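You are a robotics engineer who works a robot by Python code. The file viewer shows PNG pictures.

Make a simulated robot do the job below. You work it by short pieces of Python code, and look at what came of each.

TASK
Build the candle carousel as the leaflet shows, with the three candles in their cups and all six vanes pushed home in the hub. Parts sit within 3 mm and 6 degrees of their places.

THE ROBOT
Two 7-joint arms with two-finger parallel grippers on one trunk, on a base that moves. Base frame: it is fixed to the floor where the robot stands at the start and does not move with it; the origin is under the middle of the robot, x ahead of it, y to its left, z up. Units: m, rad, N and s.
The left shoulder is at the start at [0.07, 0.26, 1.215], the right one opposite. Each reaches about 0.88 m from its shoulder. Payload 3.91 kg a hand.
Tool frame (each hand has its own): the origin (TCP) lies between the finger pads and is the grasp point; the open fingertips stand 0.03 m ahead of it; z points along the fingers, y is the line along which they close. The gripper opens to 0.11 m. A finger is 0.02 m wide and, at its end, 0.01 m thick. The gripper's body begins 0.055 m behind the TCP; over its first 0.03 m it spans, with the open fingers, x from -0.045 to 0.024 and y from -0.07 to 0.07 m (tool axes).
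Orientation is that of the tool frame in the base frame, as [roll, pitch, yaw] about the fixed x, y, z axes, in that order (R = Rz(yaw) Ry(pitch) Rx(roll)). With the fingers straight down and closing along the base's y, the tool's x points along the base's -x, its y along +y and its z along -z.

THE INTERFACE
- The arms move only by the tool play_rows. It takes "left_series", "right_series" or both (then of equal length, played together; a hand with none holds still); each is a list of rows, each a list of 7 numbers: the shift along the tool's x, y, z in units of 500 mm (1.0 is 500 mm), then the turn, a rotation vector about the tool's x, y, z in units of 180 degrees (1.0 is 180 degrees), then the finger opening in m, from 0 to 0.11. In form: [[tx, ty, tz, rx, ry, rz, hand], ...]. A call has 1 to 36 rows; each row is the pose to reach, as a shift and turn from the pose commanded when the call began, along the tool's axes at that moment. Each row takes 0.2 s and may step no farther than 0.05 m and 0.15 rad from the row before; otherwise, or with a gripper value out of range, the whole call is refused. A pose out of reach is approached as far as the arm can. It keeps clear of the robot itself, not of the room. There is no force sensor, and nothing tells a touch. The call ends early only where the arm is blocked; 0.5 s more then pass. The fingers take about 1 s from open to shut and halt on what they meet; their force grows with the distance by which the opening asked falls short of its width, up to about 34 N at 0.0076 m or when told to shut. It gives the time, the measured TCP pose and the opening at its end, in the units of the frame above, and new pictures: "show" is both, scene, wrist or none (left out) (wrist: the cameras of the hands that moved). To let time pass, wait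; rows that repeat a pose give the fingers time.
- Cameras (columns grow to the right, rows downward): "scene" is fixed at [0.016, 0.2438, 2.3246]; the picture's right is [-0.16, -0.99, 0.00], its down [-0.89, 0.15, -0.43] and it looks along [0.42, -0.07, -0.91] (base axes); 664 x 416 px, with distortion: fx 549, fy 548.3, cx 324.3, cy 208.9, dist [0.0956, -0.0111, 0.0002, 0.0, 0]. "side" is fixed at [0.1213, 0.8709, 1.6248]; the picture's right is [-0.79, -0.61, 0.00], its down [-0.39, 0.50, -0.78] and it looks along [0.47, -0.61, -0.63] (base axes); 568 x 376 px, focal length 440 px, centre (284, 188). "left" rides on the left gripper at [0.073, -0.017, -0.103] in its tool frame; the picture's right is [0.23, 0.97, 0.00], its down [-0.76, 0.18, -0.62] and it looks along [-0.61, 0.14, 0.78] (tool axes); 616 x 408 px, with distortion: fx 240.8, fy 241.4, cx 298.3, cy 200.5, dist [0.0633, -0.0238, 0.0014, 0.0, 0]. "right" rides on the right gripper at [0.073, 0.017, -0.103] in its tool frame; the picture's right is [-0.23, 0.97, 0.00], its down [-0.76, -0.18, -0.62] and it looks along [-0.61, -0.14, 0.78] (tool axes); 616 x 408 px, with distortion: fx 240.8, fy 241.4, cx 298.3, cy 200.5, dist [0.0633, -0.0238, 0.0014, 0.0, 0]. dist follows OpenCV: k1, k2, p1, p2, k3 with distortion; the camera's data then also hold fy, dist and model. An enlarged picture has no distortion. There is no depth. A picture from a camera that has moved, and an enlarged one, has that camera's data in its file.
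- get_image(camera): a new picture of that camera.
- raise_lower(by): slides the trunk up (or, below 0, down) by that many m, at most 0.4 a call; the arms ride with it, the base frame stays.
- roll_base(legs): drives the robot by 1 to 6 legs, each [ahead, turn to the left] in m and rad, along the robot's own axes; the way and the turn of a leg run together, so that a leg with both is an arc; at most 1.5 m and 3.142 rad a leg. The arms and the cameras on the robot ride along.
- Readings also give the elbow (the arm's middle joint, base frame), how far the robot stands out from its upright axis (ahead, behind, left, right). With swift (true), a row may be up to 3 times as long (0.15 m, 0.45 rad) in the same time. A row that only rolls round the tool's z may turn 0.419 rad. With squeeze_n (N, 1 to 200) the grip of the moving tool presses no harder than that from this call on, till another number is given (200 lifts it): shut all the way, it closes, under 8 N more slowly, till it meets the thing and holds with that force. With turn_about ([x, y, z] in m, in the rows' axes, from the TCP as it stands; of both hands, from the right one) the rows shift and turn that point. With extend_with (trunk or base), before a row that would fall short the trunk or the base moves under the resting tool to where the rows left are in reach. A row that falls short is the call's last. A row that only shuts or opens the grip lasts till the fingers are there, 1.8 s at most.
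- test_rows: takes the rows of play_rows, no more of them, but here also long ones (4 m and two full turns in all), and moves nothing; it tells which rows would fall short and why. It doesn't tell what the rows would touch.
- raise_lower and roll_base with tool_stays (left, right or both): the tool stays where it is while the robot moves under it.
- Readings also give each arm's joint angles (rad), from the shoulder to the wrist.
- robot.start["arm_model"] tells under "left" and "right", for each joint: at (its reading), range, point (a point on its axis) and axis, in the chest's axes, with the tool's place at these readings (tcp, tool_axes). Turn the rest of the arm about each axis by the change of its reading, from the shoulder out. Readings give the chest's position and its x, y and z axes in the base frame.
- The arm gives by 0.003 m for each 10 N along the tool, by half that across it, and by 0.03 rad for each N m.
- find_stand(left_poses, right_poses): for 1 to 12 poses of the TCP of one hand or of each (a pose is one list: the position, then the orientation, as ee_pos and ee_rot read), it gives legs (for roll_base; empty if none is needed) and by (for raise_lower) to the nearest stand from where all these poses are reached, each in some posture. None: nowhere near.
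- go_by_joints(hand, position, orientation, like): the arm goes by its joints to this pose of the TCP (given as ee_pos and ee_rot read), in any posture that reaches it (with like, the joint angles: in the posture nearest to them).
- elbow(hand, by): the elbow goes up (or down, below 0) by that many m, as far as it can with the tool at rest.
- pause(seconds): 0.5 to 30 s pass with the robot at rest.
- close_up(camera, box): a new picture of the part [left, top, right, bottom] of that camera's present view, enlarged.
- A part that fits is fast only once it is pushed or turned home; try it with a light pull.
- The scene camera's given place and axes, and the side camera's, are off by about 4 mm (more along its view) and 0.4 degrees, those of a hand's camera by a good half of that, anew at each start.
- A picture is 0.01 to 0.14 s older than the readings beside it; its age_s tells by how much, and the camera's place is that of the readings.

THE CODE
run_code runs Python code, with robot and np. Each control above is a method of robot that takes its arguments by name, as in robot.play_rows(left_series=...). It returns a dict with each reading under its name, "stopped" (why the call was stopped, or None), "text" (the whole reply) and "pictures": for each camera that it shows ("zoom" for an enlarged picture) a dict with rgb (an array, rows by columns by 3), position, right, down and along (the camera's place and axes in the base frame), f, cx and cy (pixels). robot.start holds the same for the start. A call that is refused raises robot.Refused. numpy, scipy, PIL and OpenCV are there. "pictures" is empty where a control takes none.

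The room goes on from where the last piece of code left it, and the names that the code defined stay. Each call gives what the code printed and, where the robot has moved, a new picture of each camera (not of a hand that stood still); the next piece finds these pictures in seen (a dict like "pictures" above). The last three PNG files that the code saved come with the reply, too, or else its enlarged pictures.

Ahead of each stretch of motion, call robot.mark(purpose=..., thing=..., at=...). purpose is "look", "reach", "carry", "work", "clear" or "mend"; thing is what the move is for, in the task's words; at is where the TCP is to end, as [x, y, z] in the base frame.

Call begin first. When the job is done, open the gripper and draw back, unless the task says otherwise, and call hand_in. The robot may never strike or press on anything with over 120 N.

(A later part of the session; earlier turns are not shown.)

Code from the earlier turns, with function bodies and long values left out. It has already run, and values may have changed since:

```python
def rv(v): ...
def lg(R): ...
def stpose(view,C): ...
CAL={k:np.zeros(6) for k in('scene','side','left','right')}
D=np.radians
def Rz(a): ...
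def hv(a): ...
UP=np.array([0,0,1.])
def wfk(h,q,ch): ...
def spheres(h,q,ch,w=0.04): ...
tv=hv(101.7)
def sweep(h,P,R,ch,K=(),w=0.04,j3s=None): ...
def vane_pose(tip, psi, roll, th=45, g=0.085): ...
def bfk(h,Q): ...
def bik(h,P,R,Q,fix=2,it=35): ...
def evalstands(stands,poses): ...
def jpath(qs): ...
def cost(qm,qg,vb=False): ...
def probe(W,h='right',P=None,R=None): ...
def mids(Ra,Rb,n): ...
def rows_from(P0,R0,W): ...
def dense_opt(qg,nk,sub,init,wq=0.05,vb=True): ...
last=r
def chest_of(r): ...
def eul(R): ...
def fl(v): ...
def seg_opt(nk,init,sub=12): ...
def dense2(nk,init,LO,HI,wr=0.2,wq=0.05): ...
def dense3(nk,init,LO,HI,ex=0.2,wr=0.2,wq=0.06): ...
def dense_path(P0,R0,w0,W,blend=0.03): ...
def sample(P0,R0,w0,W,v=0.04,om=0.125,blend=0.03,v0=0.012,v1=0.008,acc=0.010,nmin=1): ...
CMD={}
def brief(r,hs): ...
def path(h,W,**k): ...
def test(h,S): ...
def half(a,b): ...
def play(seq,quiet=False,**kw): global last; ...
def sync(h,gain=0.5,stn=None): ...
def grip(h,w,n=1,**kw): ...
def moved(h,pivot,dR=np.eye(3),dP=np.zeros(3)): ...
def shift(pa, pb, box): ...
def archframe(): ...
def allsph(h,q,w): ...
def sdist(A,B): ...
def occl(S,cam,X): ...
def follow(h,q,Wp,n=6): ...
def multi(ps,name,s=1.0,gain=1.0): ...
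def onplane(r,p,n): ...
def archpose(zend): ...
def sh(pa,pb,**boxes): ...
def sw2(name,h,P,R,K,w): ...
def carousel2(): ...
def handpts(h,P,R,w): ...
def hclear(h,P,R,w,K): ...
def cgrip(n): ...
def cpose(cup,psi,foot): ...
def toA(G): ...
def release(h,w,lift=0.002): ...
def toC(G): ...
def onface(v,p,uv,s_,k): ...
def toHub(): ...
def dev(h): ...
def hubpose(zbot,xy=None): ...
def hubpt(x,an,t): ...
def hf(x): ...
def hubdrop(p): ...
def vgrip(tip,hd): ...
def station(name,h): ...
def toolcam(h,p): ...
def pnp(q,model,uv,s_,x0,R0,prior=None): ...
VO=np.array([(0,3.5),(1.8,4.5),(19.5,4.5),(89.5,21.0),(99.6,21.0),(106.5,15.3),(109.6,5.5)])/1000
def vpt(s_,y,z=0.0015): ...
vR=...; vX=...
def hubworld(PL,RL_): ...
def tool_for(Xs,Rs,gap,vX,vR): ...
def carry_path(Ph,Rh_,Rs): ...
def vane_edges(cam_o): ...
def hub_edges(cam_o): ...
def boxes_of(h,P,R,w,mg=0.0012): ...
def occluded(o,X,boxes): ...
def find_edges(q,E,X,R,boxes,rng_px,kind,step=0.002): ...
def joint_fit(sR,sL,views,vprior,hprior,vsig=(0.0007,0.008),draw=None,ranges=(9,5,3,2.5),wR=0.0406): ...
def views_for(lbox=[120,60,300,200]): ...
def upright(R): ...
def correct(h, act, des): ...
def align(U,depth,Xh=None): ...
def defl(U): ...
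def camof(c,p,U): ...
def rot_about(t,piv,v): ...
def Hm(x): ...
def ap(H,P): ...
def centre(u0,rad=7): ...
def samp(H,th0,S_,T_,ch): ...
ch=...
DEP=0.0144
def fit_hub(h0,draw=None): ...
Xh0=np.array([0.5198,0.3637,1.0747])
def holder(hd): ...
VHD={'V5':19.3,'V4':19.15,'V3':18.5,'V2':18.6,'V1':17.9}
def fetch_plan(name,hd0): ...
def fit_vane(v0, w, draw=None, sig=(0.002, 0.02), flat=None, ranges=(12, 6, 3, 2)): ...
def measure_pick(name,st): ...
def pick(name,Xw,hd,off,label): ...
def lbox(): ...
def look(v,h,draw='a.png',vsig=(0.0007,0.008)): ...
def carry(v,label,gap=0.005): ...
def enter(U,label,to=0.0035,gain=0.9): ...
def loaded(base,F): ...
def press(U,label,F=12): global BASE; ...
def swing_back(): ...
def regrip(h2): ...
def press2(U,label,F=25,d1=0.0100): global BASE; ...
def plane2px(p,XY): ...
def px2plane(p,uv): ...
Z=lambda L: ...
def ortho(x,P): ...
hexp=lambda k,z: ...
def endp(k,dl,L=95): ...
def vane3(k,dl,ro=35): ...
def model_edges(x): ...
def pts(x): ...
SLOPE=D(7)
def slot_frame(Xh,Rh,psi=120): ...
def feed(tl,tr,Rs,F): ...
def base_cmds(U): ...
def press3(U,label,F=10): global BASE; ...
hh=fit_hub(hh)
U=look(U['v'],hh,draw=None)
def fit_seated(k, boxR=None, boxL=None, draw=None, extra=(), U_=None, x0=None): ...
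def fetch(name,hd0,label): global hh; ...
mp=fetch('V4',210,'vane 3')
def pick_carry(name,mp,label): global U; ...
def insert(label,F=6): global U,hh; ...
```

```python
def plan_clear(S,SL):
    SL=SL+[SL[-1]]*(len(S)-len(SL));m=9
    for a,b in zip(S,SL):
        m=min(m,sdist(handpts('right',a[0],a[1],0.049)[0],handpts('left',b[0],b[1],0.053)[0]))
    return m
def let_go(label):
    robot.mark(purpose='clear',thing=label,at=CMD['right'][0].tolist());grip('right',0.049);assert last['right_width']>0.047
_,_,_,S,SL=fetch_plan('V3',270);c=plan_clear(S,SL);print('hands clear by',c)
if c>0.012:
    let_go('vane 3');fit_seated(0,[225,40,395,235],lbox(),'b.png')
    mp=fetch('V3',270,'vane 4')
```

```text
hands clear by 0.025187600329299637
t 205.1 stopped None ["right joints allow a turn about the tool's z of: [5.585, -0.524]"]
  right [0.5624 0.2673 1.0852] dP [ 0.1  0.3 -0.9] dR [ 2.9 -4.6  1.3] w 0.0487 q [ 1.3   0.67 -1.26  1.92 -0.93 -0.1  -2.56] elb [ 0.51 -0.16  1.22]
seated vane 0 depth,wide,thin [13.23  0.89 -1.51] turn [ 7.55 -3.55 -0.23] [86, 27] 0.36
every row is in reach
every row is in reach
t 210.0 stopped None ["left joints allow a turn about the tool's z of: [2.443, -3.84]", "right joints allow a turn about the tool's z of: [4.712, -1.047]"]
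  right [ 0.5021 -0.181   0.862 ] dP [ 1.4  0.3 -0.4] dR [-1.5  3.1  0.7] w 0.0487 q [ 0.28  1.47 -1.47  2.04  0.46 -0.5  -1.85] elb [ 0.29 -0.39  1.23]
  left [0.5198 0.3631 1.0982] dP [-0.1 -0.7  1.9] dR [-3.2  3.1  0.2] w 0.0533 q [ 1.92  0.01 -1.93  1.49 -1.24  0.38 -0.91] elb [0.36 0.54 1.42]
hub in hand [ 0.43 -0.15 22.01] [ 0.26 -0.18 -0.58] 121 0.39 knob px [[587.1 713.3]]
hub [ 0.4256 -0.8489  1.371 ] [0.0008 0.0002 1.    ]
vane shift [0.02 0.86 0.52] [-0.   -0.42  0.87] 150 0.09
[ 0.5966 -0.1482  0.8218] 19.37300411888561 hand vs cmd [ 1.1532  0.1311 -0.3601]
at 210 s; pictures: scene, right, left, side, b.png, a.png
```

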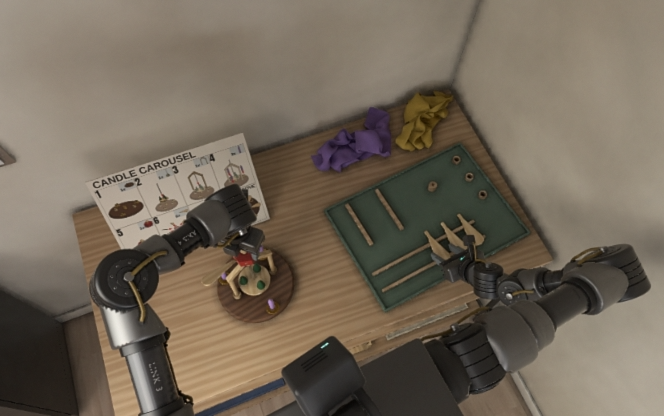

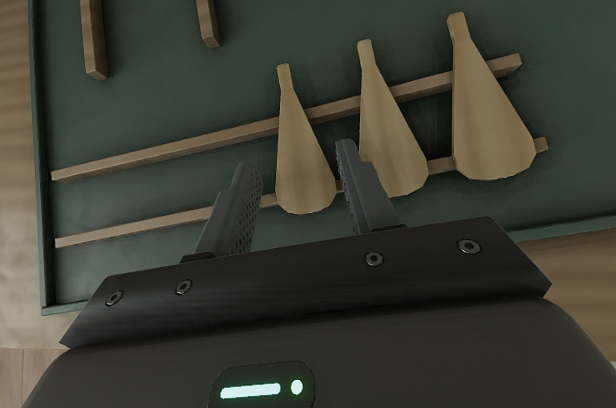

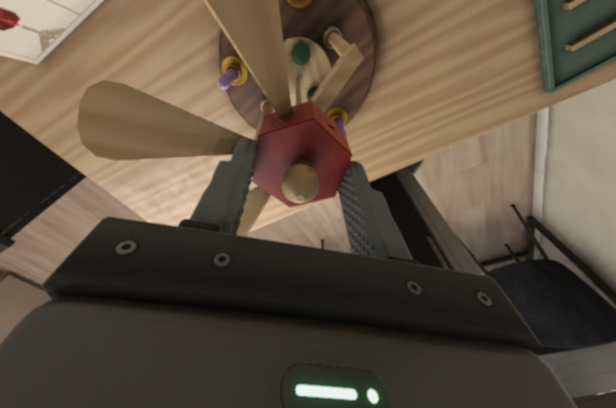

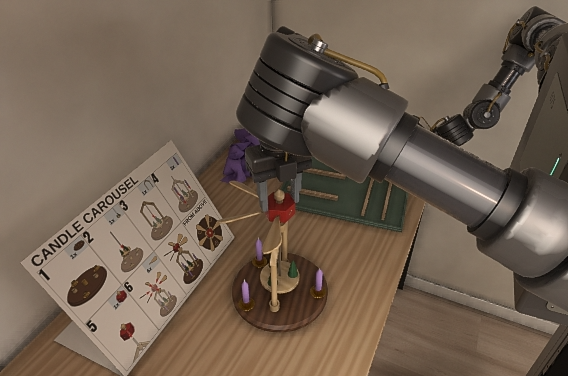

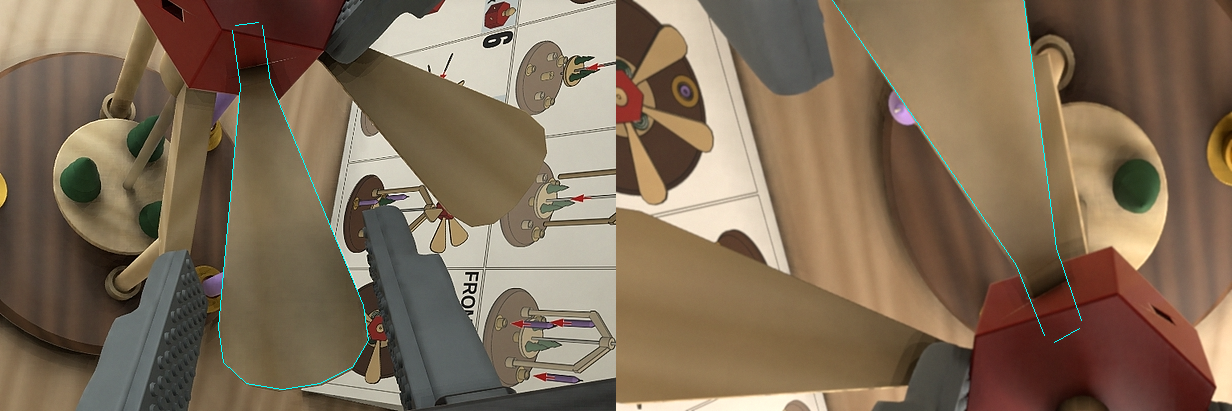

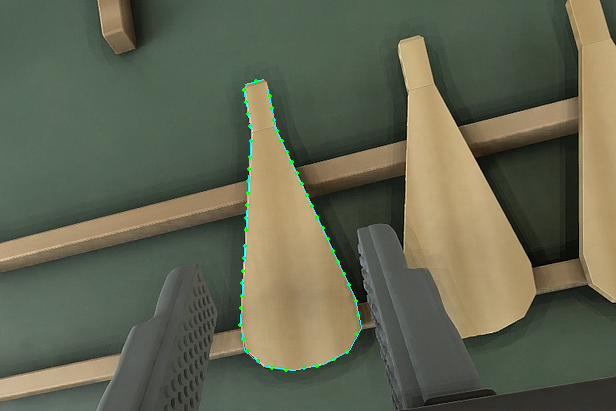

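```python
SEATED=[150,90,30]
def slot_hub(az):
    n=hv(az);a=-n;return n*0.0269-UP*0.0148,np.stack([a,np.cross(UP,a),UP],1)@rv([0,SLOPE,0])@rv([-D(35),0,0])
if '_boxes0' not in globals(): _boxes0=boxes_of
def boxes_of(h,P,R,w,mg=0.0012):
    B=_boxes0(h,P,R,w,mg)
    if h=='left':
        X,Rh=P+R@hh[0],R@hh[1]
        for az in SEATED:
            Xs,Rs=slot_hub(az);Rs=Rs@rv([0,D(-3.6),D(-1.5)])
            for x0,x1,hw in((-.02,0,.0095),(-.05,-.02,.017),(-.097,-.05,.023)): B.append((X+Rh@Xs,Rh@Rs,np.array([x0,-hw,-.003]),np.array([x1,hw,.003])))
    return B
hh=fit_hub(fit_hub((np.array([0.00027,-0.00005,0.02255]),hh[1])))
pick_carry('V3',mp,'vane 4')
```

```text
hub in hand [ 0.41 -0.15 22.12] [ 0.32 -0.44 -0.62] 127 0.31 knob px [[587. 714.]]
hub in hand [ 0.39 -0.12 22.26] [ 0.4  -0.39 -0.56] 113 0.33 knob px [[587.8 713.1]]
t 211.3 stopped None ["right joints allow a turn about the tool's z of: [4.887, -1.047]"]
  right [ 0.5078 -0.1804  0.8398] dP [ 1.8 -0.4 -0.6] dR [0.6 1.7 4. ] w 0.0487 q [ 0.27  1.42 -1.47  1.97  0.46 -0.46 -1.85] elb [ 0.29 -0.39  1.22]
t 212.2 stopped None ["right joints allow a turn about the tool's z of: [4.887, -1.047]"]
  right [ 0.5078 -0.1806  0.8396] dP [ 1.8 -0.6 -0.8] dR [1.9 2.2 3.4] w 0.0407 q [ 0.27  1.42 -1.47  1.97  0.46 -0.46 -1.85] elb [ 0.29 -0.39  1.21]
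vane shift [-0.65 -0.99  0.46] [ 0.26 -0.34 -0.58] 129 0.12
every row is in reach
t 217.0 stopped None ["right joints allow a turn about the tool's z of: [5.585, -0.349]"]
  right [0.5733 0.249  1.0889] dP [ 1.8 -0.4 -1. ] dR [-0.9 -0.3  1.1] w 0.0407 q [ 1.3   0.71 -1.25  1.92 -0.94 -0.08 -2.58] elb [ 0.51 -0.17  1.22]
vane shift [ 0.04 -0.12 -0.03] [-0.    0.15 -0.04] 110 0.1
['right/vane n29 med0.12', 'right/hub n40 med0.26', 'left/vane n56 med0.41', 'left/hub n19 med0.17', 'right/vane n92 med0.20', 'right/hub n42 med0.48', 'scene/vane n55 med0.15', 'scene/hub n7 med0.24', 'left/vane n16 med0.41', 'left/hub n52 med0.22']
tip from slot mouth (along, wide, thin) mm [-5.38 -0.34 -0.15] turn (roll,pitch,yaw) deg [ 0.01  0.77 -0.48] | vane in hand [-0.1  0.1  0.3] [-0.2  0.5 -0.1] hub in hand [-0.2  0.   0.3] [ 0.  -0.2  0.3]
  left give [-0.9 -0.3  1.1] rot [3.1 1.5 1.5]
  right give [-0.1 -0.1 -0.8] rot [0.4 1.5 0.4]
  hub [ 0.2 -0.8  0.2] tilt [-7.7  2.4]
at 217 s; pictures: scene, right, side, a.png, a2.png
```

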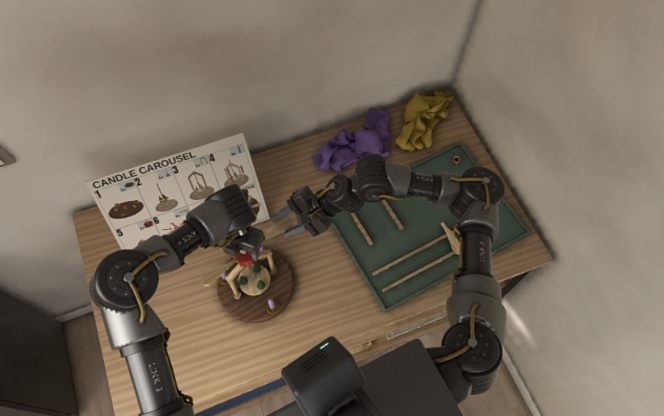

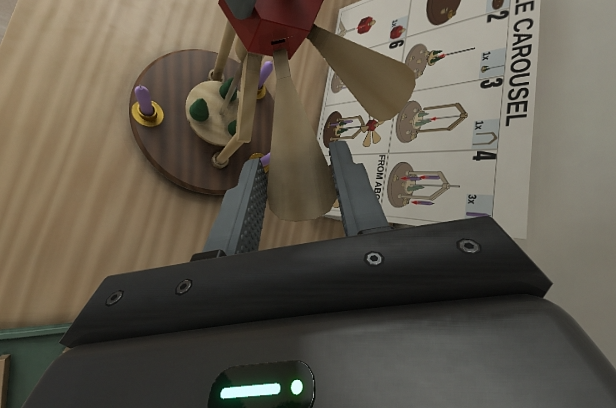

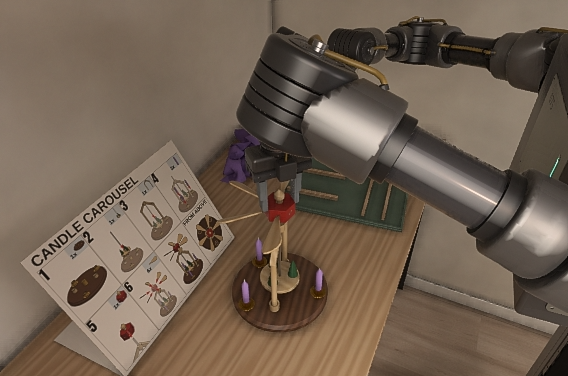

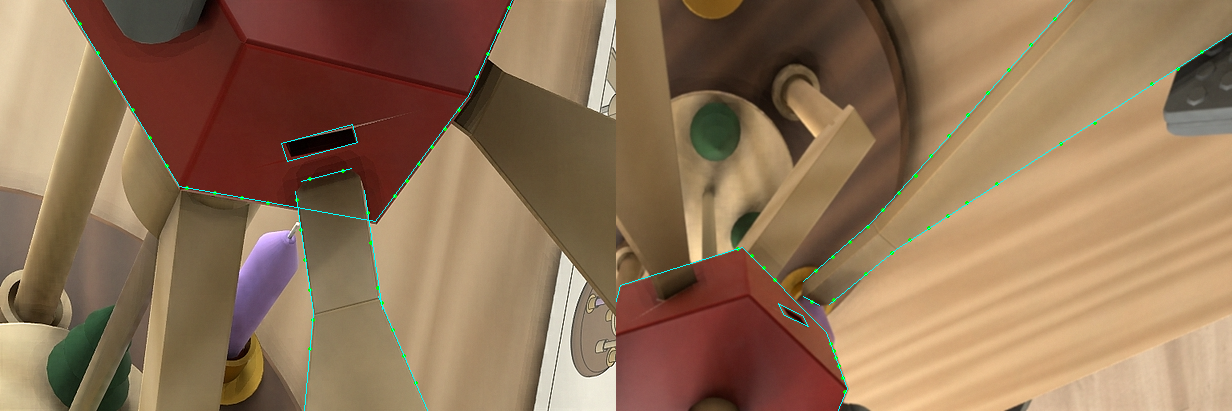

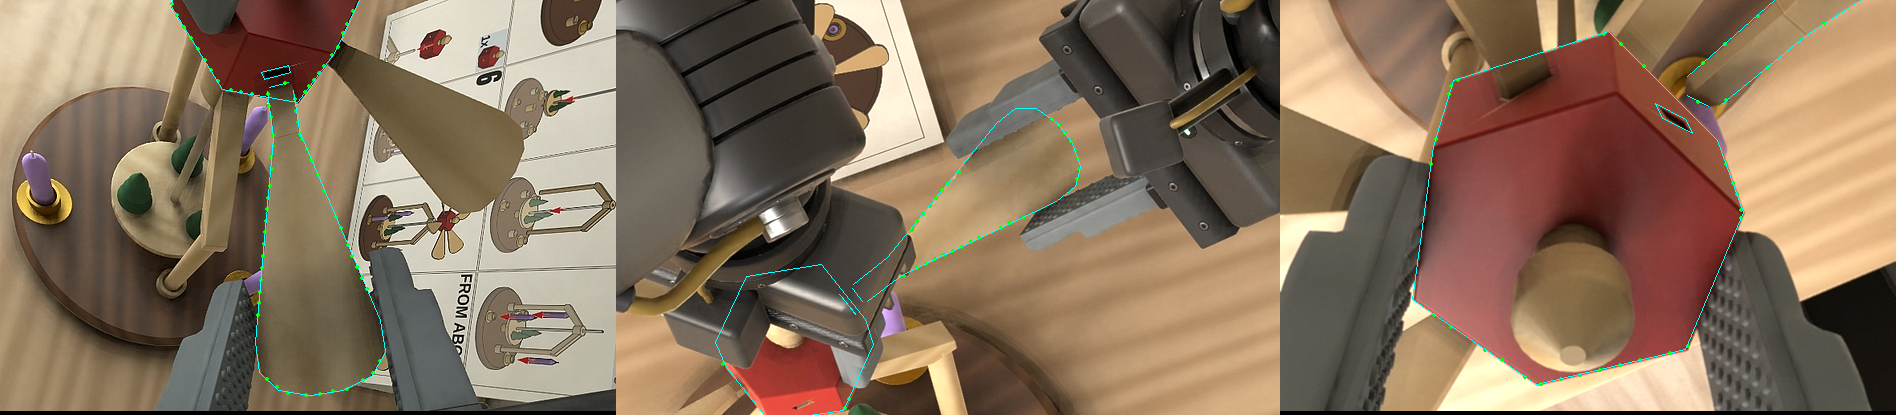

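```python
hh=U['h']
def insert(label,F=6):
    global U
    enter(U,label,gain=0.8);U=look(U['v'],hh,draw=None)
    if U['d'][0]<0.002: print('not entered');return False
    press3(U,label,F);U=look(U['v'],hh);return True
insert('vane 4')
```

```text
t 218.0 stopped None ["right joints allow a turn about the tool's z of: [5.585, -0.349]"]
  right [0.5692 0.2566 1.0883] dP [ 1.  -0.7  0.2] dR [-3.9 -4.5 -1. ] w 0.0407 q [ 1.3   0.69 -1.25  1.92 -0.94 -0.09 -2.58] elb [ 0.51 -0.17  1.23]
['right/vane n22 med0.10', 'right/hub n49 med0.21', 'left/vane n53 med0.33', 'left/hub n19 med0.32', 'right/vane n82 med0.15', 'right/hub n49 med0.44', 'scene/vane n53 med0.11', 'scene/hub n8 med0.62', 'left/vane n18 med0.16', 'left/hub n53 med0.11']
tip from slot mouth (along, wide, thin) mm [ 2.85 -0.03  0.21] turn (roll,pitch,yaw) deg [-0.41  0.4   0.04] | vane in hand [-0.  -0.  -0.2] [-0.2 -0.   0. ] hub in hand [-0. -0.  0.] [-0.1 -0.1  0.2]
  left give [-0.5  0.1  1.7] rot [ 3.7 -0.7 -1.2]
  right give [0.1 0.2 0.4] rot [-2.9  6.2  2.1]
  hub [-0.7 -0.7  0.4] tilt [-5.6  1.9]
t 219.2 stopped None ["left joints allow a turn about the tool's z of: [2.443, -3.84]", "right joints allow a turn about the tool's z of: [5.585, -0.524]"]
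  right [0.5633 0.267  1.0878] dP [ 1.5 -1.2  1.3] dR [-3.9  0.4 -0.4] w 0.0407 q [ 1.3   0.67 -1.25  1.92 -0.94 -0.1  -2.56] elb [ 0.51 -0.16  1.22]
  left [0.5187 0.3639 1.0975] dP [-1.8  1.1  1. ] dR [0.6 5.2 0.2] w 0.0533 q [ 1.92  0.02 -1.93  1.5  -1.24  0.38 -0.9 ] elb [0.36 0.54 1.42]
['right/vane n13 med0.09', 'right/hub n44 med0.30', 'left/vane n50 med0.15', 'left/hub n21 med0.19', 'right/vane n72 med0.12', 'right/hub n47 med0.43', 'scene/vane n40 med0.14', 'scene/hub n8 med0.73', 'left/vane n23 med0.13', 'left/hub n54 med0.14']
tip from slot mouth (along, wide, thin) mm [14.36 -0.24  0.47] turn (roll,pitch,yaw) deg [-0.37  0.16 -0.13] | vane in hand [-0.2  0.   0.3] [-0.1  0.2 -0. ] hub in hand [-0.  -0.   0.1] [-0.1 -0.   0.2]
  left give [ 0.9 -0.2  1.9] rot [ 4.2 -2.9 -2. ]
  right give [-1.4 -0.4  0.7] rot [1.9 3.7 2.4]
  hub [-0.6 -0.5  0.7] tilt [-6.1  6. ]
at 219 s; pictures: scene, right, side, a.png, a2.png
```

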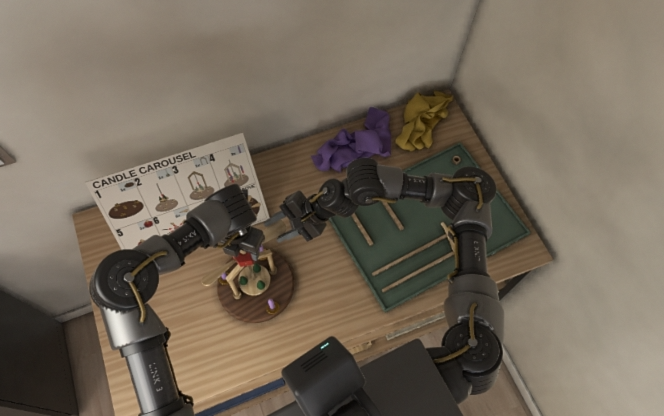

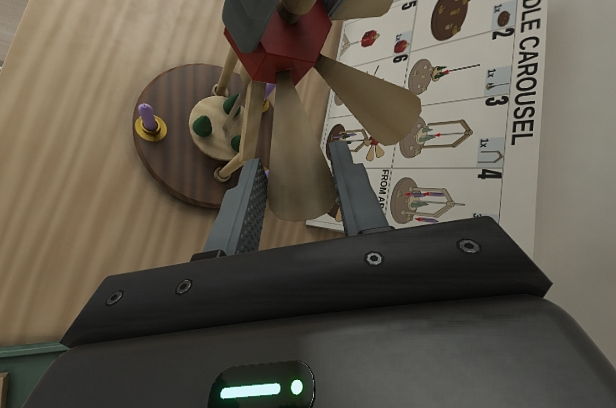

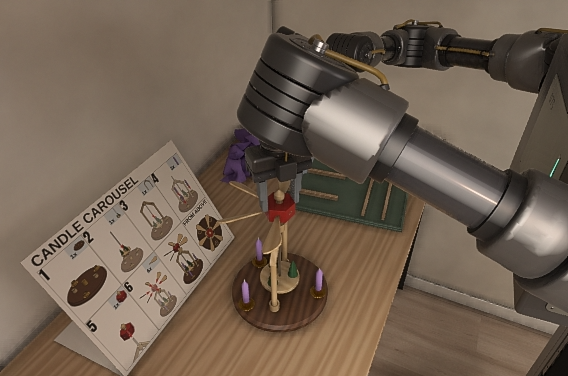

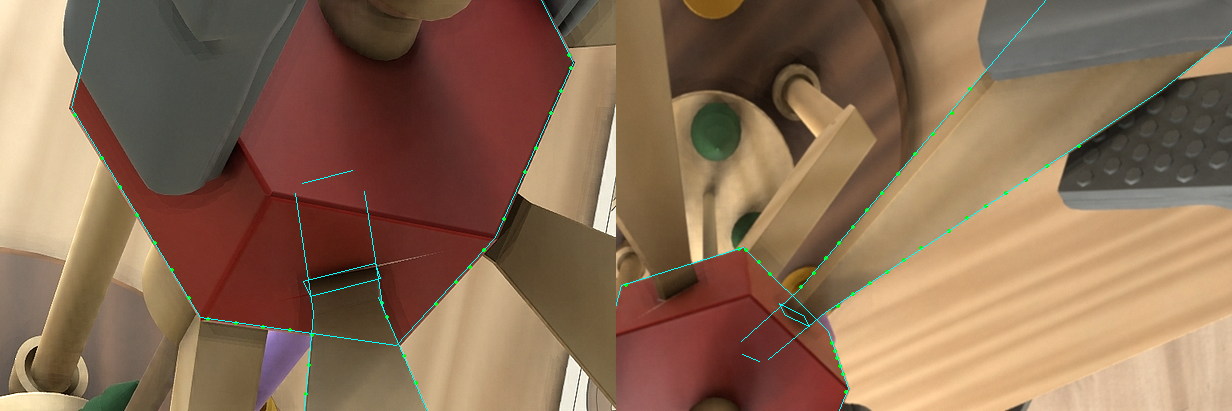

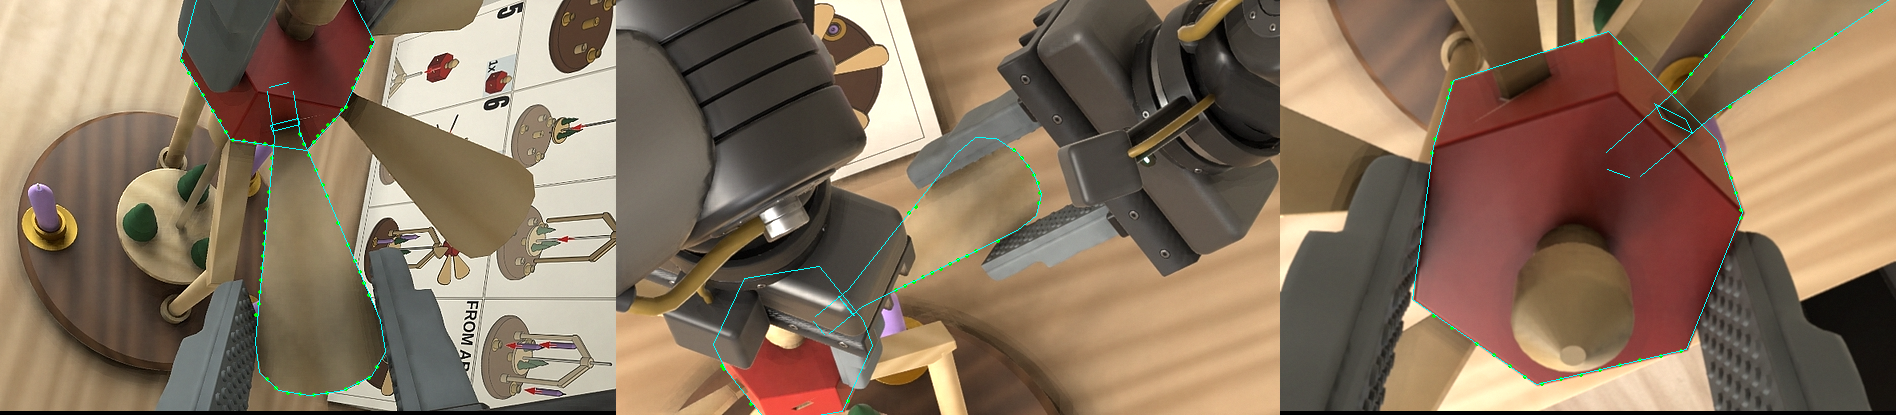

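```python
print(tv,np.array([0.29,-0.39,1.23])@tv+0.593)
for nm in('V2','V1'):
    GV,RV,preV,S,SL=fetch_plan(nm,330);print(nm,GV,plan_clear(S,SL));test('right',S+[(GV,RV,0.049)])
    for r_ in sweep('right',GV,RV,ch,j3s=np.array([-1.8,-1.5,-1.2])):
        q=r_[1];sp=spheres('right',q,ch,0.049);print('  ',q.round(2),'margin',round(r_[2],2),'wall',(sp[:,:3]@tv+0.593-sp[:,3]).min().round(3))
```

```text
[-0.2028  0.9792  0.    ] 0.15229478820412268
V2 [ 0.5255 -0.2339  0.8404] 0.058962174247683054
every row is in reach
Traceback (most recent call last):
  File "code150", line 4, in <module>
    for r_ in sweep('right',GV,RV,ch,j3s=np.array([-1.8,-1.5,-1.2])):
              ~~~~~^^^^^^^^^^^^^^^^^^^^^^^^^^^^^^^^^^^^^^^^^^^^^^^^^
  File "code16", line 10, in sweep
    qq,e=ik(h,np.array(P,float),R,ch,s0,fix=2,it=45)
         ~~^^^^^^^^^^^^^^^^^^^^^^^^^^^^^^^^^^^^^^^^^
  File "code15", line 20, in ik
    p,r,pts,axs=wfk(h,q,ch);e=np.r_[P-p,0.25*rlog(R@r.T)]
                ~~~^^^^^^^^
  File "code15", line 12, in wfk
    P,R,pts,axs=fk(h,q);return ch[0]+ch[1]@P,ch[1]@R,ch[0]+pts@ch[1].T,axs@ch[1].T
                                     ~~~~~^~
ValueError: matmul: Input operand 1 has a mismatch in its core dimension 0, with gufunc signature (n?,k),(k,m?)->(n?,m?) (size 3 is different from 568)
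at 219 s; pictures: scene, side
```

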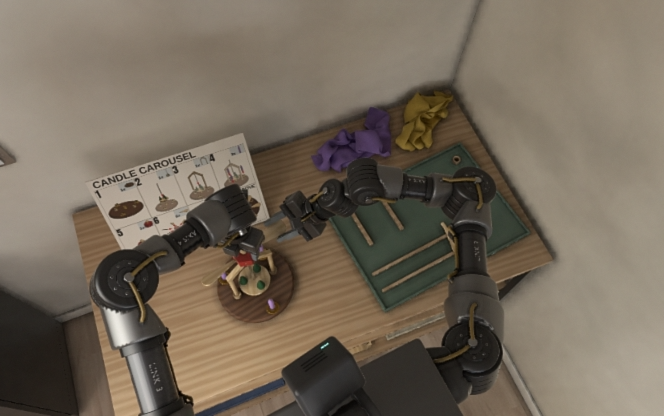

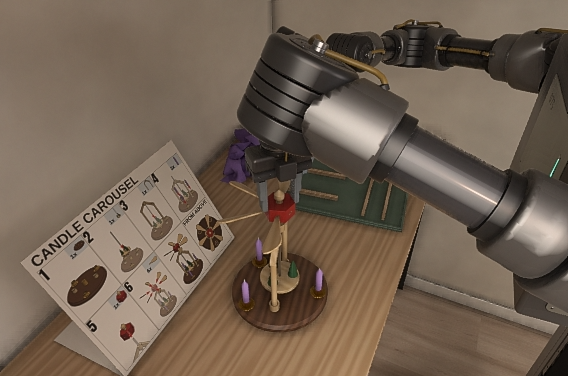

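```python
ch=(np.array(last['chest position']),np.array(last['chest axes']).T)
print(wfk('right',np.array(last['right_joint angles']),ch)[0],last['right_ee_pos'])
for nm in('V3','V2','V1'):
    GV,RV,preV,S,SL=fetch_plan(nm,330);print(nm,GV,plan_clear(S,SL));test('right',S+[(GV,RV,0.049)])
    for r_ in sweep('right',GV,RV,ch,j3s=np.array([-1.8,-1.5,-1.2])):
        q=r_[1];sp=spheres('right',q,ch,0.049);print('  ',q.round(2),'margin',round(r_[2],2),'wall',(sp[:,:3]@tv+0.593-sp[:,3]).min().round(3))
```

```text
[0.5627 0.2664 1.0879] [0.5633, 0.267, 1.0878]
V3 [ 0.5064 -0.1794  0.8404] 0.058953209582479404
every row is in reach
   [ 0.55  1.41 -1.8   1.98  0.53 -0.49 -1.83] margin 0.54 wall 0.091
   [ 0.3   1.42 -1.5   1.98  0.48 -0.48 -1.85] margin 0.54 wall 0.09
   [ 0.04  1.41 -1.2   1.98  0.42 -0.48 -1.87] margin 0.53 wall 0.091
V2 [ 0.5255 -0.2339  0.8404] 0.058962174247683054
every row is in reach
   [ 0.58  1.47 -1.8   1.84  0.46 -0.32 -1.73] margin 0.67 wall 0.086
   [ 0.31  1.47 -1.5   1.84  0.42 -0.31 -1.75] margin 0.67 wall 0.085
   [ 0.05  1.46 -1.2   1.84  0.39 -0.31 -1.77] margin 0.67 wall 0.086
V1 [ 0.5438 -0.288   0.8404] 0.05884882563363099
every row is in reach
   [ 0.59  1.5  -1.8   1.68  0.43 -0.16 -1.65] margin 0.77 wall 0.084
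   [ 0.32  1.5  -1.5   1.69  0.4  -0.16 -1.66] margin 0.83 wall 0.084
   [ 0.05  1.49 -1.2   1.69  0.37 -0.15 -1.68] margin 0.82 wall 0.084
at 219 s; pictures: scene, side
```

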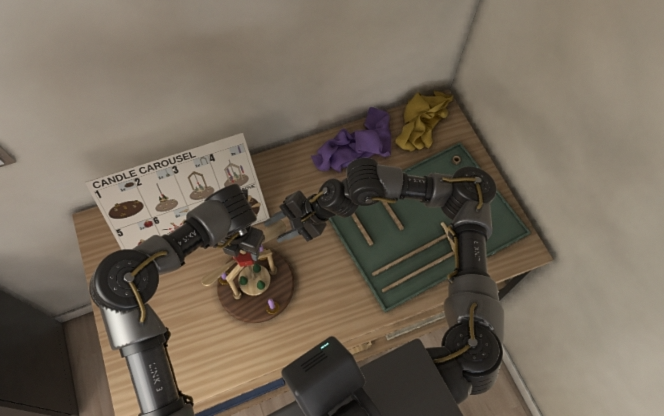

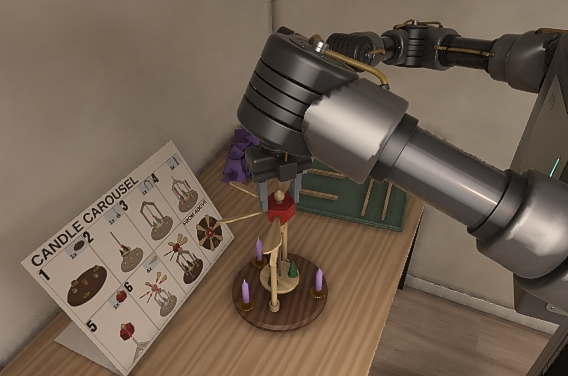

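```python
VHD['V2']=VHD['V1']=19.35
let_go('vane 4');SEATED.append(330)
h_keep=hh
mp=fetch('V2',330,'vane 5')
```

```text
t 220.0 stopped None ["right joints allow a turn about the tool's z of: [5.585, -0.524]"]
  right [0.5614 0.2681 1.0866] dP [-0.4 -0.1  0.1] dR [ 4.7 -2.6 -2.1] w 0.0488 q [ 1.29  0.67 -1.25  1.92 -0.93 -0.11 -2.57] elb [ 0.51 -0.15  1.22]
every row is in reach
every row is in reach
t 224.8 stopped None ["left joints allow a turn about the tool's z of: [3.491, -2.967]", "right joints allow a turn about the tool's z of: [4.712, -1.222]"]
  right [ 0.5194 -0.2368  0.8608] dP [-0.9  0.2 -1.6] dR [-1.2  2.1  2.9] w 0.0488 q [ 0.33  1.53 -1.52  1.9   0.43 -0.3  -1.75] elb [ 0.28 -0.4   1.26]
  left [0.5196 0.3618 1.0977] dP [-0.5 -1.9  1.3] dR [-1.9  1.7 -4.3] w 0.0533 q [ 1.93  0.01 -1.95  1.49 -1.21  0.39  0.14] elb [0.36 0.54 1.42]
hub in hand [ 0.31 -0.06 22.49] [ 0.39 -0.7  -0.37] 114 0.29 knob px [[587.9 713.6]]
hub [-0.6959 -1.5841  0.9484] [0.0008 0.0021 1.    ]
vane shift [ 0.14 -0.05 -0.97] [-0.01 -0.39 -0.02] 144 0.08
[ 0.6162 -0.2034  0.8203] 19.332493146764342 hand vs cmd [-0.2848 -0.1963 -2.0549]
at 225 s; pictures: scene, right, left, side, a.png
```

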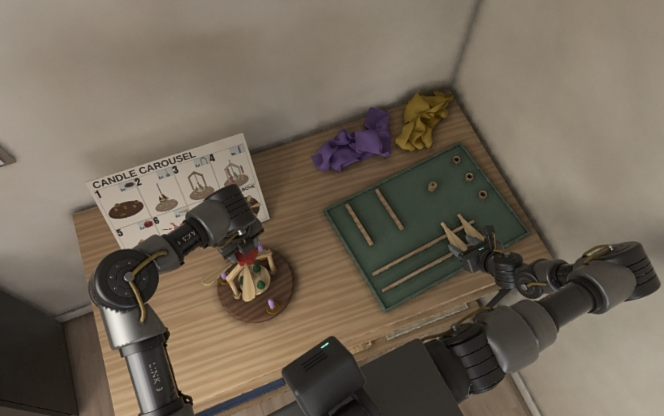

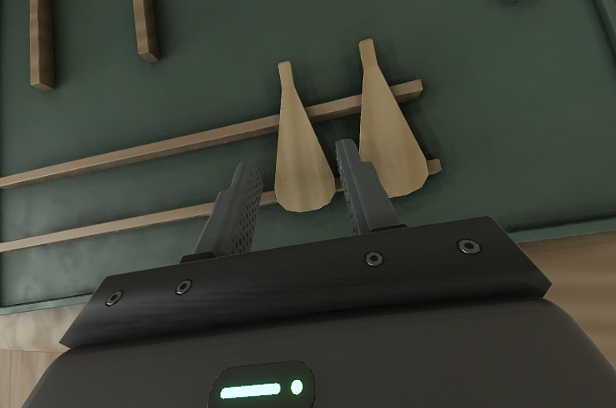

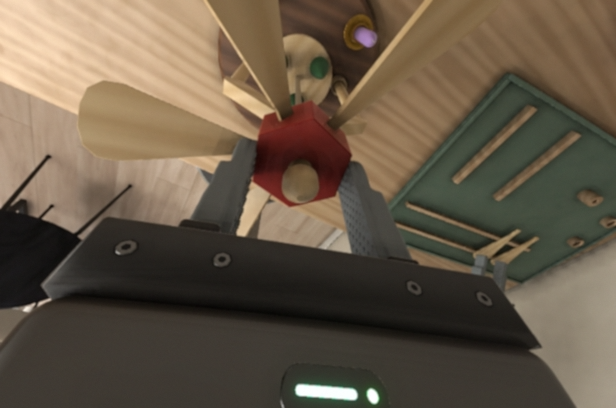

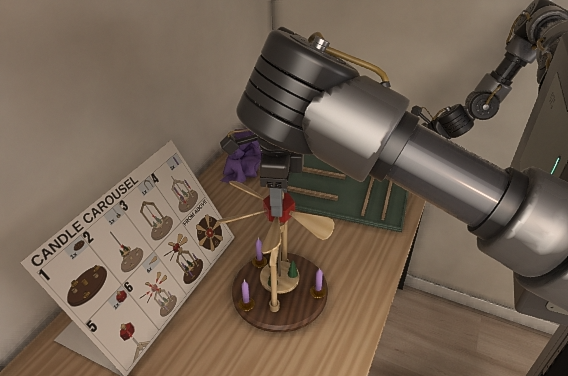

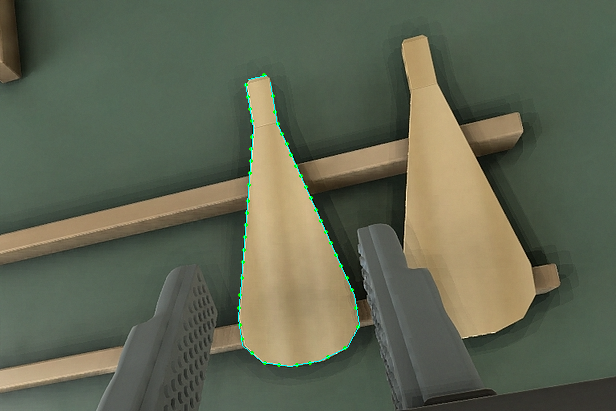

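```python
pick_carry('V2',mp,'vane 5')
```

```text
t 226.2 stopped None ["right joints allow a turn about the tool's z of: [4.712, -1.222]"]
  right [ 0.5253 -0.2356  0.8409] dP [-0.9 -0.7  0.5] dR [-1.9  1.9  3.5] w 0.0488 q [ 0.33  1.47 -1.52  1.82  0.42 -0.29 -1.75] elb [ 0.29 -0.39  1.24]
t 227.3 stopped None ["right joints allow a turn about the tool's z of: [4.712, -1.222]"]
  right [ 0.528  -0.2351  0.8392] dP [ 1.8 -0.2 -1.2] dR [-1.2  2.1  3.2] w 0.0405 q [ 0.33  1.47 -1.52  1.83  0.42 -0.29 -1.75] elb [ 0.29 -0.39  1.24]
vane shift [-1.47  0.01  1.01] [ 0.24 -0.12  0.04] 126 0.11
every row is in reach
t 232.1 stopped None ["right joints allow a turn about the tool's z of: [5.585, -0.524]"]
  right [0.5707 0.2521 1.0881] dP [ 0.3  2.6 -0.8] dR [-1.5  2.8 -0.1] w 0.0405 q [ 1.31  0.72 -1.27  1.93 -0.92 -0.08 -2.56] elb [ 0.51 -0.17  1.23]
vane shift [ 0.21  0.02 -0.59] [1.06 0.36 0.06] 114 0.1
['right/vane n26 med0.11', 'right/hub n21 med0.20', 'left/vane n49 med0.14', 'left/hub n23 med0.17', 'right/vane n89 med0.18', 'right/hub n24 med0.29', 'scene/vane n70 med0.15', 'scene/hub n27 med0.12', 'left/vane n12 med0.10', 'left/hub n47 med0.14']
tip from slot mouth (along, wide, thin) mm [-4.57  1.21  0.75] turn (roll,pitch,yaw) deg [ 0.48  0.8  -0.44] | vane in hand [-0.1  0.1  0.1] [-0.8  0.4 -0.1] hub in hand [-0.2 -0.1  0.3] [-0.2 -0.   0.2]
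  left give [-0.3 -1.   1. ] rot [ 4.3  4.  -1.6]
  right give [ 1.2 -0.4 -0.2] rot [ 2.9  1.2 -0.6]
  hub [ 0.5 -0.   0.3] tilt [-1.6  6.1]
at 232 s; pictures: scene, right, side, a.png, a2.png
```

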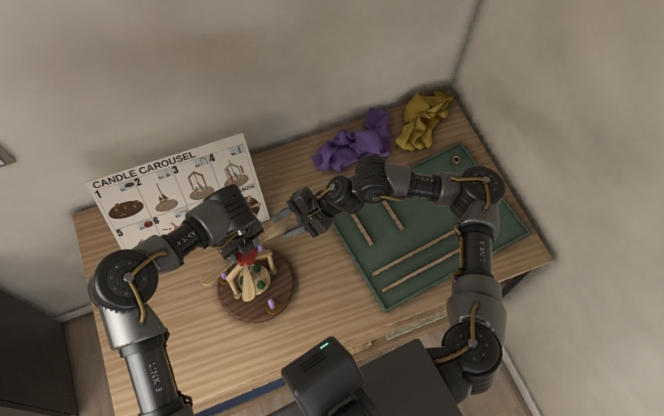

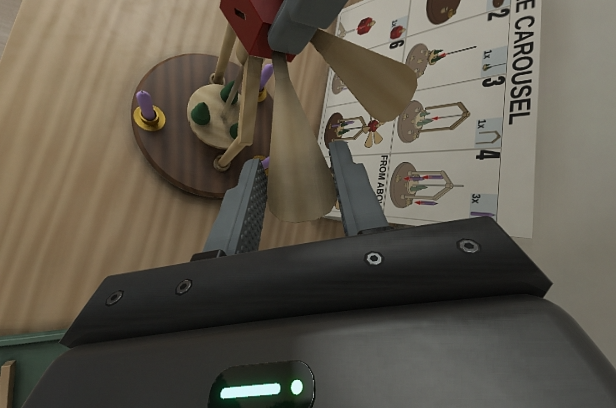

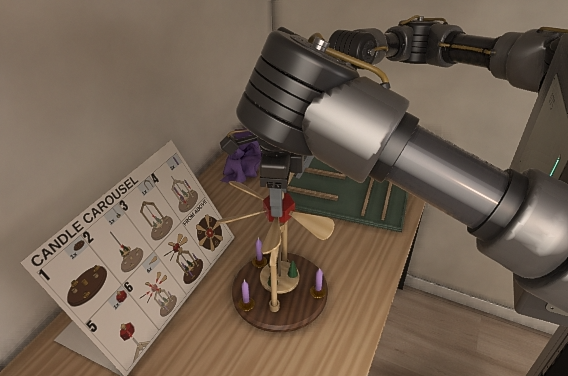

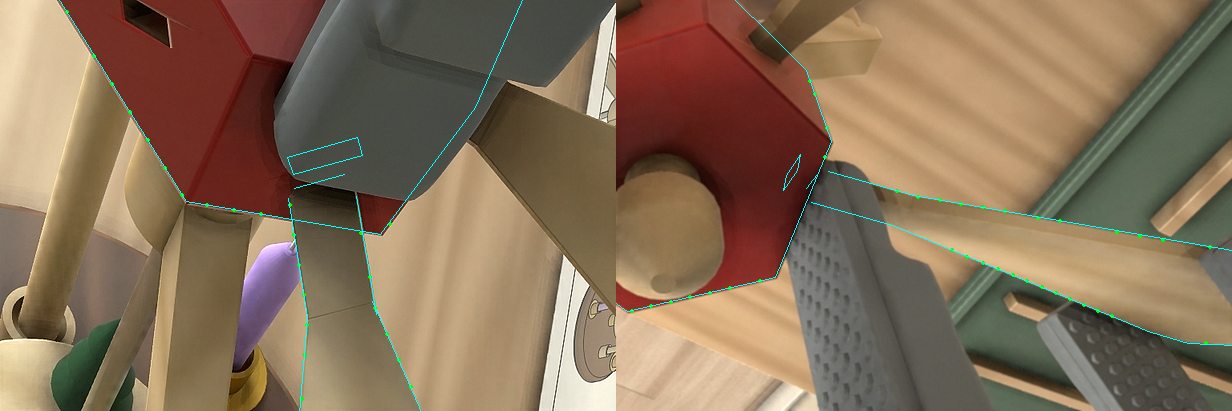

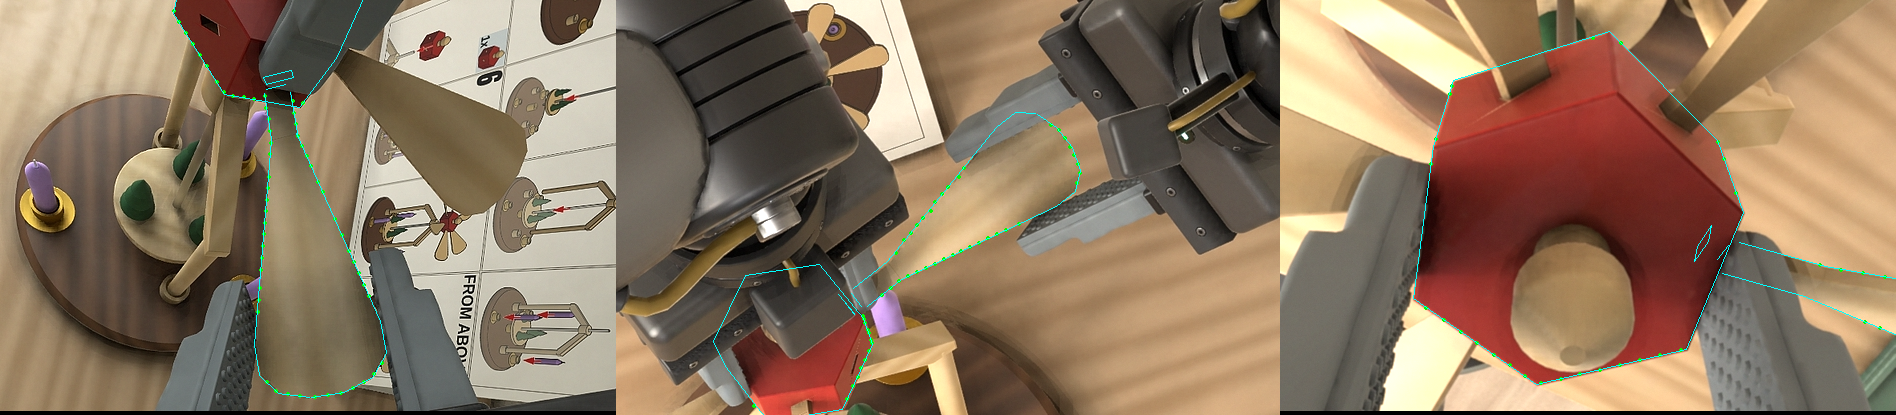

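```python
hh=U['h']
insert('vane 5')
```

```text
t 233.1 stopped None ["right joints allow a turn about the tool's z of: [5.585, -0.349]"]
  right [0.5686 0.2571 1.087 ] dP [-0.1 -0.2 -0.2] dR [-1.4 -4.7  0.5] w 0.0405 q [ 1.31  0.7  -1.28  1.92 -0.9  -0.08 -2.58] elb [ 0.51 -0.16  1.23]
['right/vane n23 med0.17', 'right/hub n23 med0.17', 'left/vane n41 med0.22', 'left/hub n23 med0.18', 'right/vane n85 med0.19', 'right/hub n27 med0.18', 'scene/vane n54 med0.12', 'scene/hub n28 med0.18', 'left/vane n11 med0.19', 'left/hub n50 med0.12']
tip from slot mouth (along, wide, thin) mm [2.79 0.02 0.17] turn (roll,pitch,yaw) deg [-0.71  0.28  0.03] | vane in hand [ 0.   0.  -0.3] [-0.3  0.1  0. ] hub in hand [-0.1 -0.   0.1] [-0.1  0.1  0.1]
  left give [-0.5 -0.6  1. ] rot [ 4.5  2.7 -1.9]
  right give [ 0.5 -0.2 -0.4] rot [-4.1  3.3  2.1]
  hub [ 0.3 -0.5  0. ] tilt [-0.7  7. ]
t 234.3 stopped None ["left joints allow a turn about the tool's z of: [3.491, -2.967]", "right joints allow a turn about the tool's z of: [5.585, -0.524]"]
  right [0.5633 0.267  1.0857] dP [ 1.  -1.3  0.2] dR [-4.2 -2.7 -2.4] w 0.0405 q [ 1.3   0.68 -1.28  1.92 -0.91 -0.1  -2.56] elb [ 0.52 -0.16  1.23]
  left [0.5217 0.3639 1.0974] dP [1.  1.2 0.9] dR [-1.1  3.4 -3.3] w 0.0533 q [ 1.93  0.02 -1.95  1.5  -1.21  0.39  0.14] elb [0.36 0.54 1.42]
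['right/vane n10 med0.43', 'right/hub n29 med0.38', 'left/vane n33 med0.19', 'left/hub n26 med0.24', 'right/vane n72 med0.14', 'right/hub n34 med0.16', 'scene/vane n45 med0.23', 'scene/hub n33 med0.17', 'left/vane n12 med0.17', 'left/hub n51 med0.14']
tip from slot mouth (along, wide, thin) mm [14.43 -0.24  0.35] turn (roll,pitch,yaw) deg [-0.43 -0.36 -0.23] | vane in hand [ 0.5  0.  -0.3] [ 0.  -0.4 -0. ] hub in hand [-0.1 -0.   0.1] [-0.1 -0.   0.1]
  left give [ 0.7 -0.4  0.9] rot [ 5.8  1.2 -2.1]
  right give [-0.9 -0.3 -0.7] rot [0.4 6.1 1.5]
  hub [ 0.2 -0.6 -0.2] tilt [-3.7 12. ]
at 234 s; pictures: scene, right, side, a.png, a2.png
```

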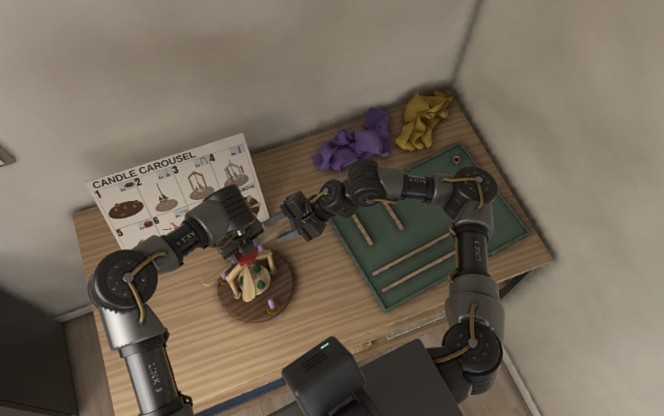

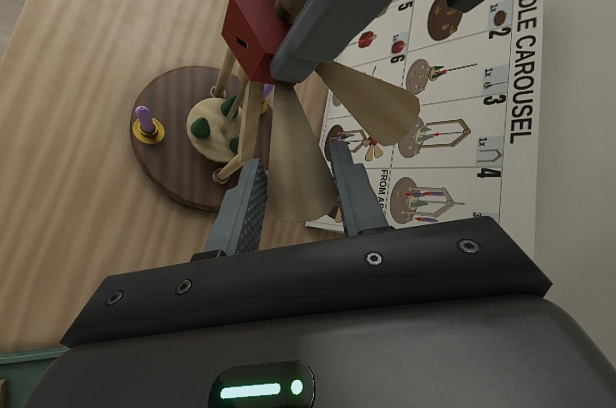

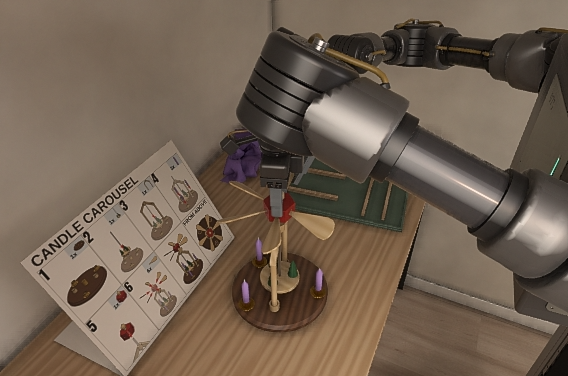

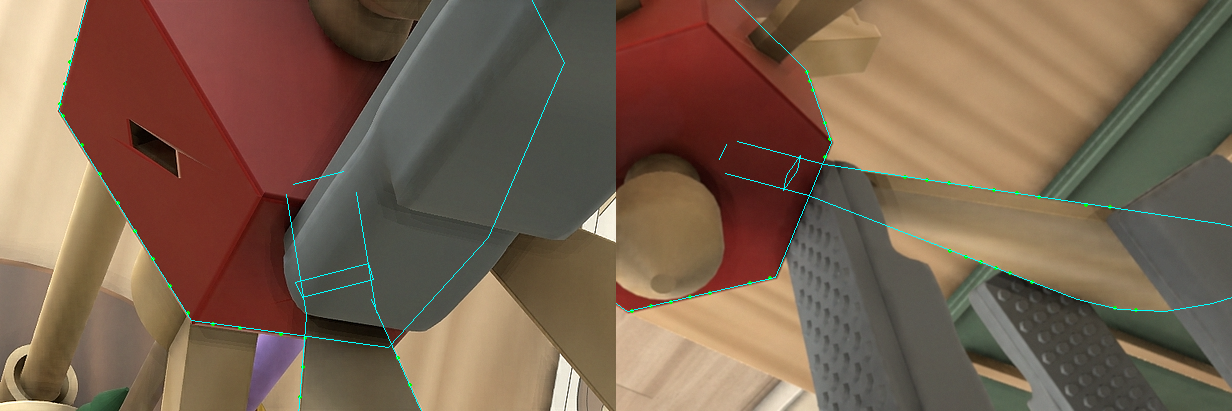

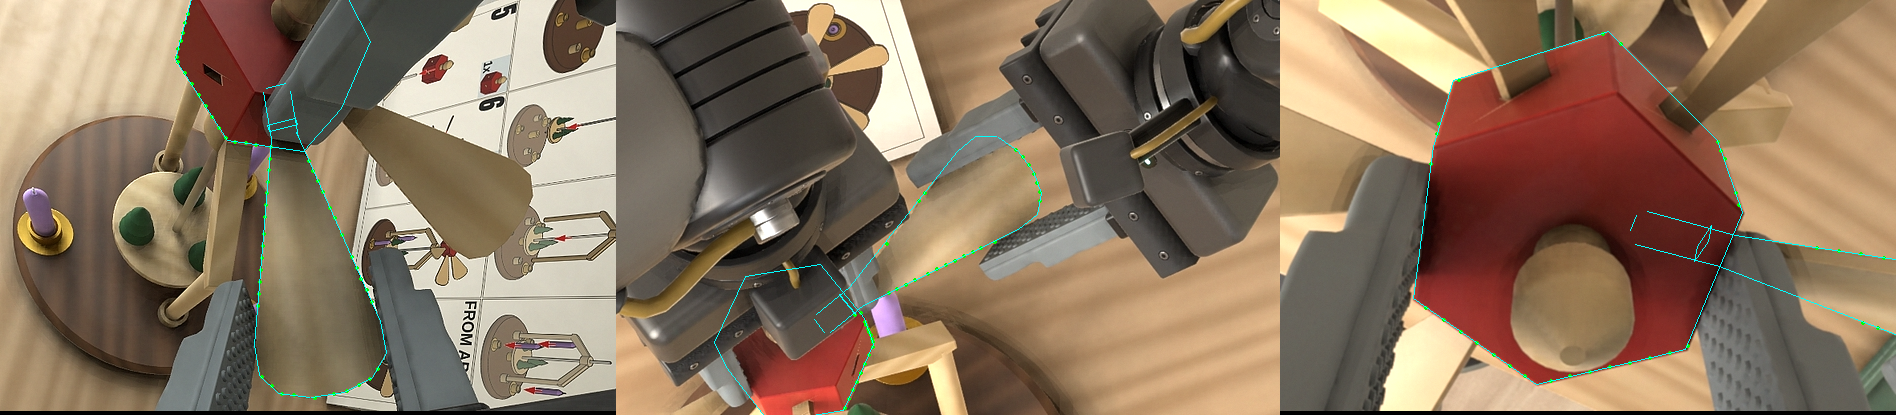

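```python
let_go('vane 5');SEATED.append(270)
h_keep=hh
mp=fetch('V1',390,'vane 6')
# clearance of the hand and the carried vane from the seated vanes on the way back
def vane_cloud(X,R):
    Pm=[(-s_,k_*np.interp(s_,VO[:,0],VO[:,1]),0) for s_ in np.linspace(0,.1096,14) for k_ in(-1,0,1)];return np.c_[X+np.array(Pm)@R.T,np.full(len(Pm),.002)]
def seated_cloud(X,Rh):
    C=[]
    for az in SEATED:
        Xs,Rs=slot_hub(az);Rs=Rs@rv([0,D(-3.6),D(-1.5)]);C.append(vane_cloud(X+Rh@(Xs+Rs[:,0]*DEP),Rh@Rs)[9:])
    return np.vstack(C)
SC=seated_cloud(Xh0,Rz(450));keep=CMD['right']
GV,RV=vgrip(mp[0],mp[1]);CMD['right']=[GV,RV,0.0];Xs,Rs=slot_frame(Xh0,Rz(450));Ph,Rh_=tool_for(Xs,Rs,0.005,vX,vR);S=carry_path(Ph,Rh_,Rs);CMD['right']=keep
print('hand',min(sdist(handpts('right',P,R,0.041)[0],SC) for P,R,_ in S),'vane',min(sdist(vane_cloud(P+R@vX,R@vR),SC) for P,R,_ in S))
```

```text
t 234.8 stopped None ["right joints allow a turn about the tool's z of: [5.585, -0.524]"]
  right [0.5622 0.2688 1.0862] dP [-0.1  0.5  0.7] dR [-5.9 -0.5 -2.9] w 0.0487 q [ 1.3   0.67 -1.28  1.92 -0.91 -0.11 -2.56] elb [ 0.51 -0.16  1.22]
every row is in reach
every row is in reach
t 240.0 stopped None ["left joints allow a turn about the tool's z of: [4.538, -1.92]", "right joints allow a turn about the tool's z of: [4.538, -1.222]"]
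  right [ 0.5412 -0.2936  0.8626] dP [ 2.3 -1.3  0.2] dR [-3.2 -0.7  1. ] w 0.0487 q [ 0.4   1.56 -1.57  1.73  0.39 -0.13 -1.67] elb [ 0.28 -0.4   1.27]
  left [0.5191 0.3632 1.0974] dP [-1.1 -0.6  0.9] dR [-2.3 -1.5 -3.6] w 0.0533 q [ 1.92  0.02 -1.93  1.5  -1.23  0.38  1.19] elb [0.36 0.54 1.41]
hub in hand [ 0.44  0.08 22.11] [ 1.55 -2.07 -0.34] 92 0.15 knob px [[595.3 723.8]]
hub [-0.2978 -0.2223  1.0901] [ 0.0224 -0.0206  0.9995]
vane shift [ 0.3  -0.99  0.11] [-0.01 -0.42 -0.08] 146 0.08
[ 0.6352 -0.2595  0.8214] 19.27423147585047 hand vs cmd [ 2.3127 -1.8254  0.2538]
hand 0.05968766116679661 vane 0.025104843599015075
at 240 s; pictures: scene, right, left, side, a.png
```

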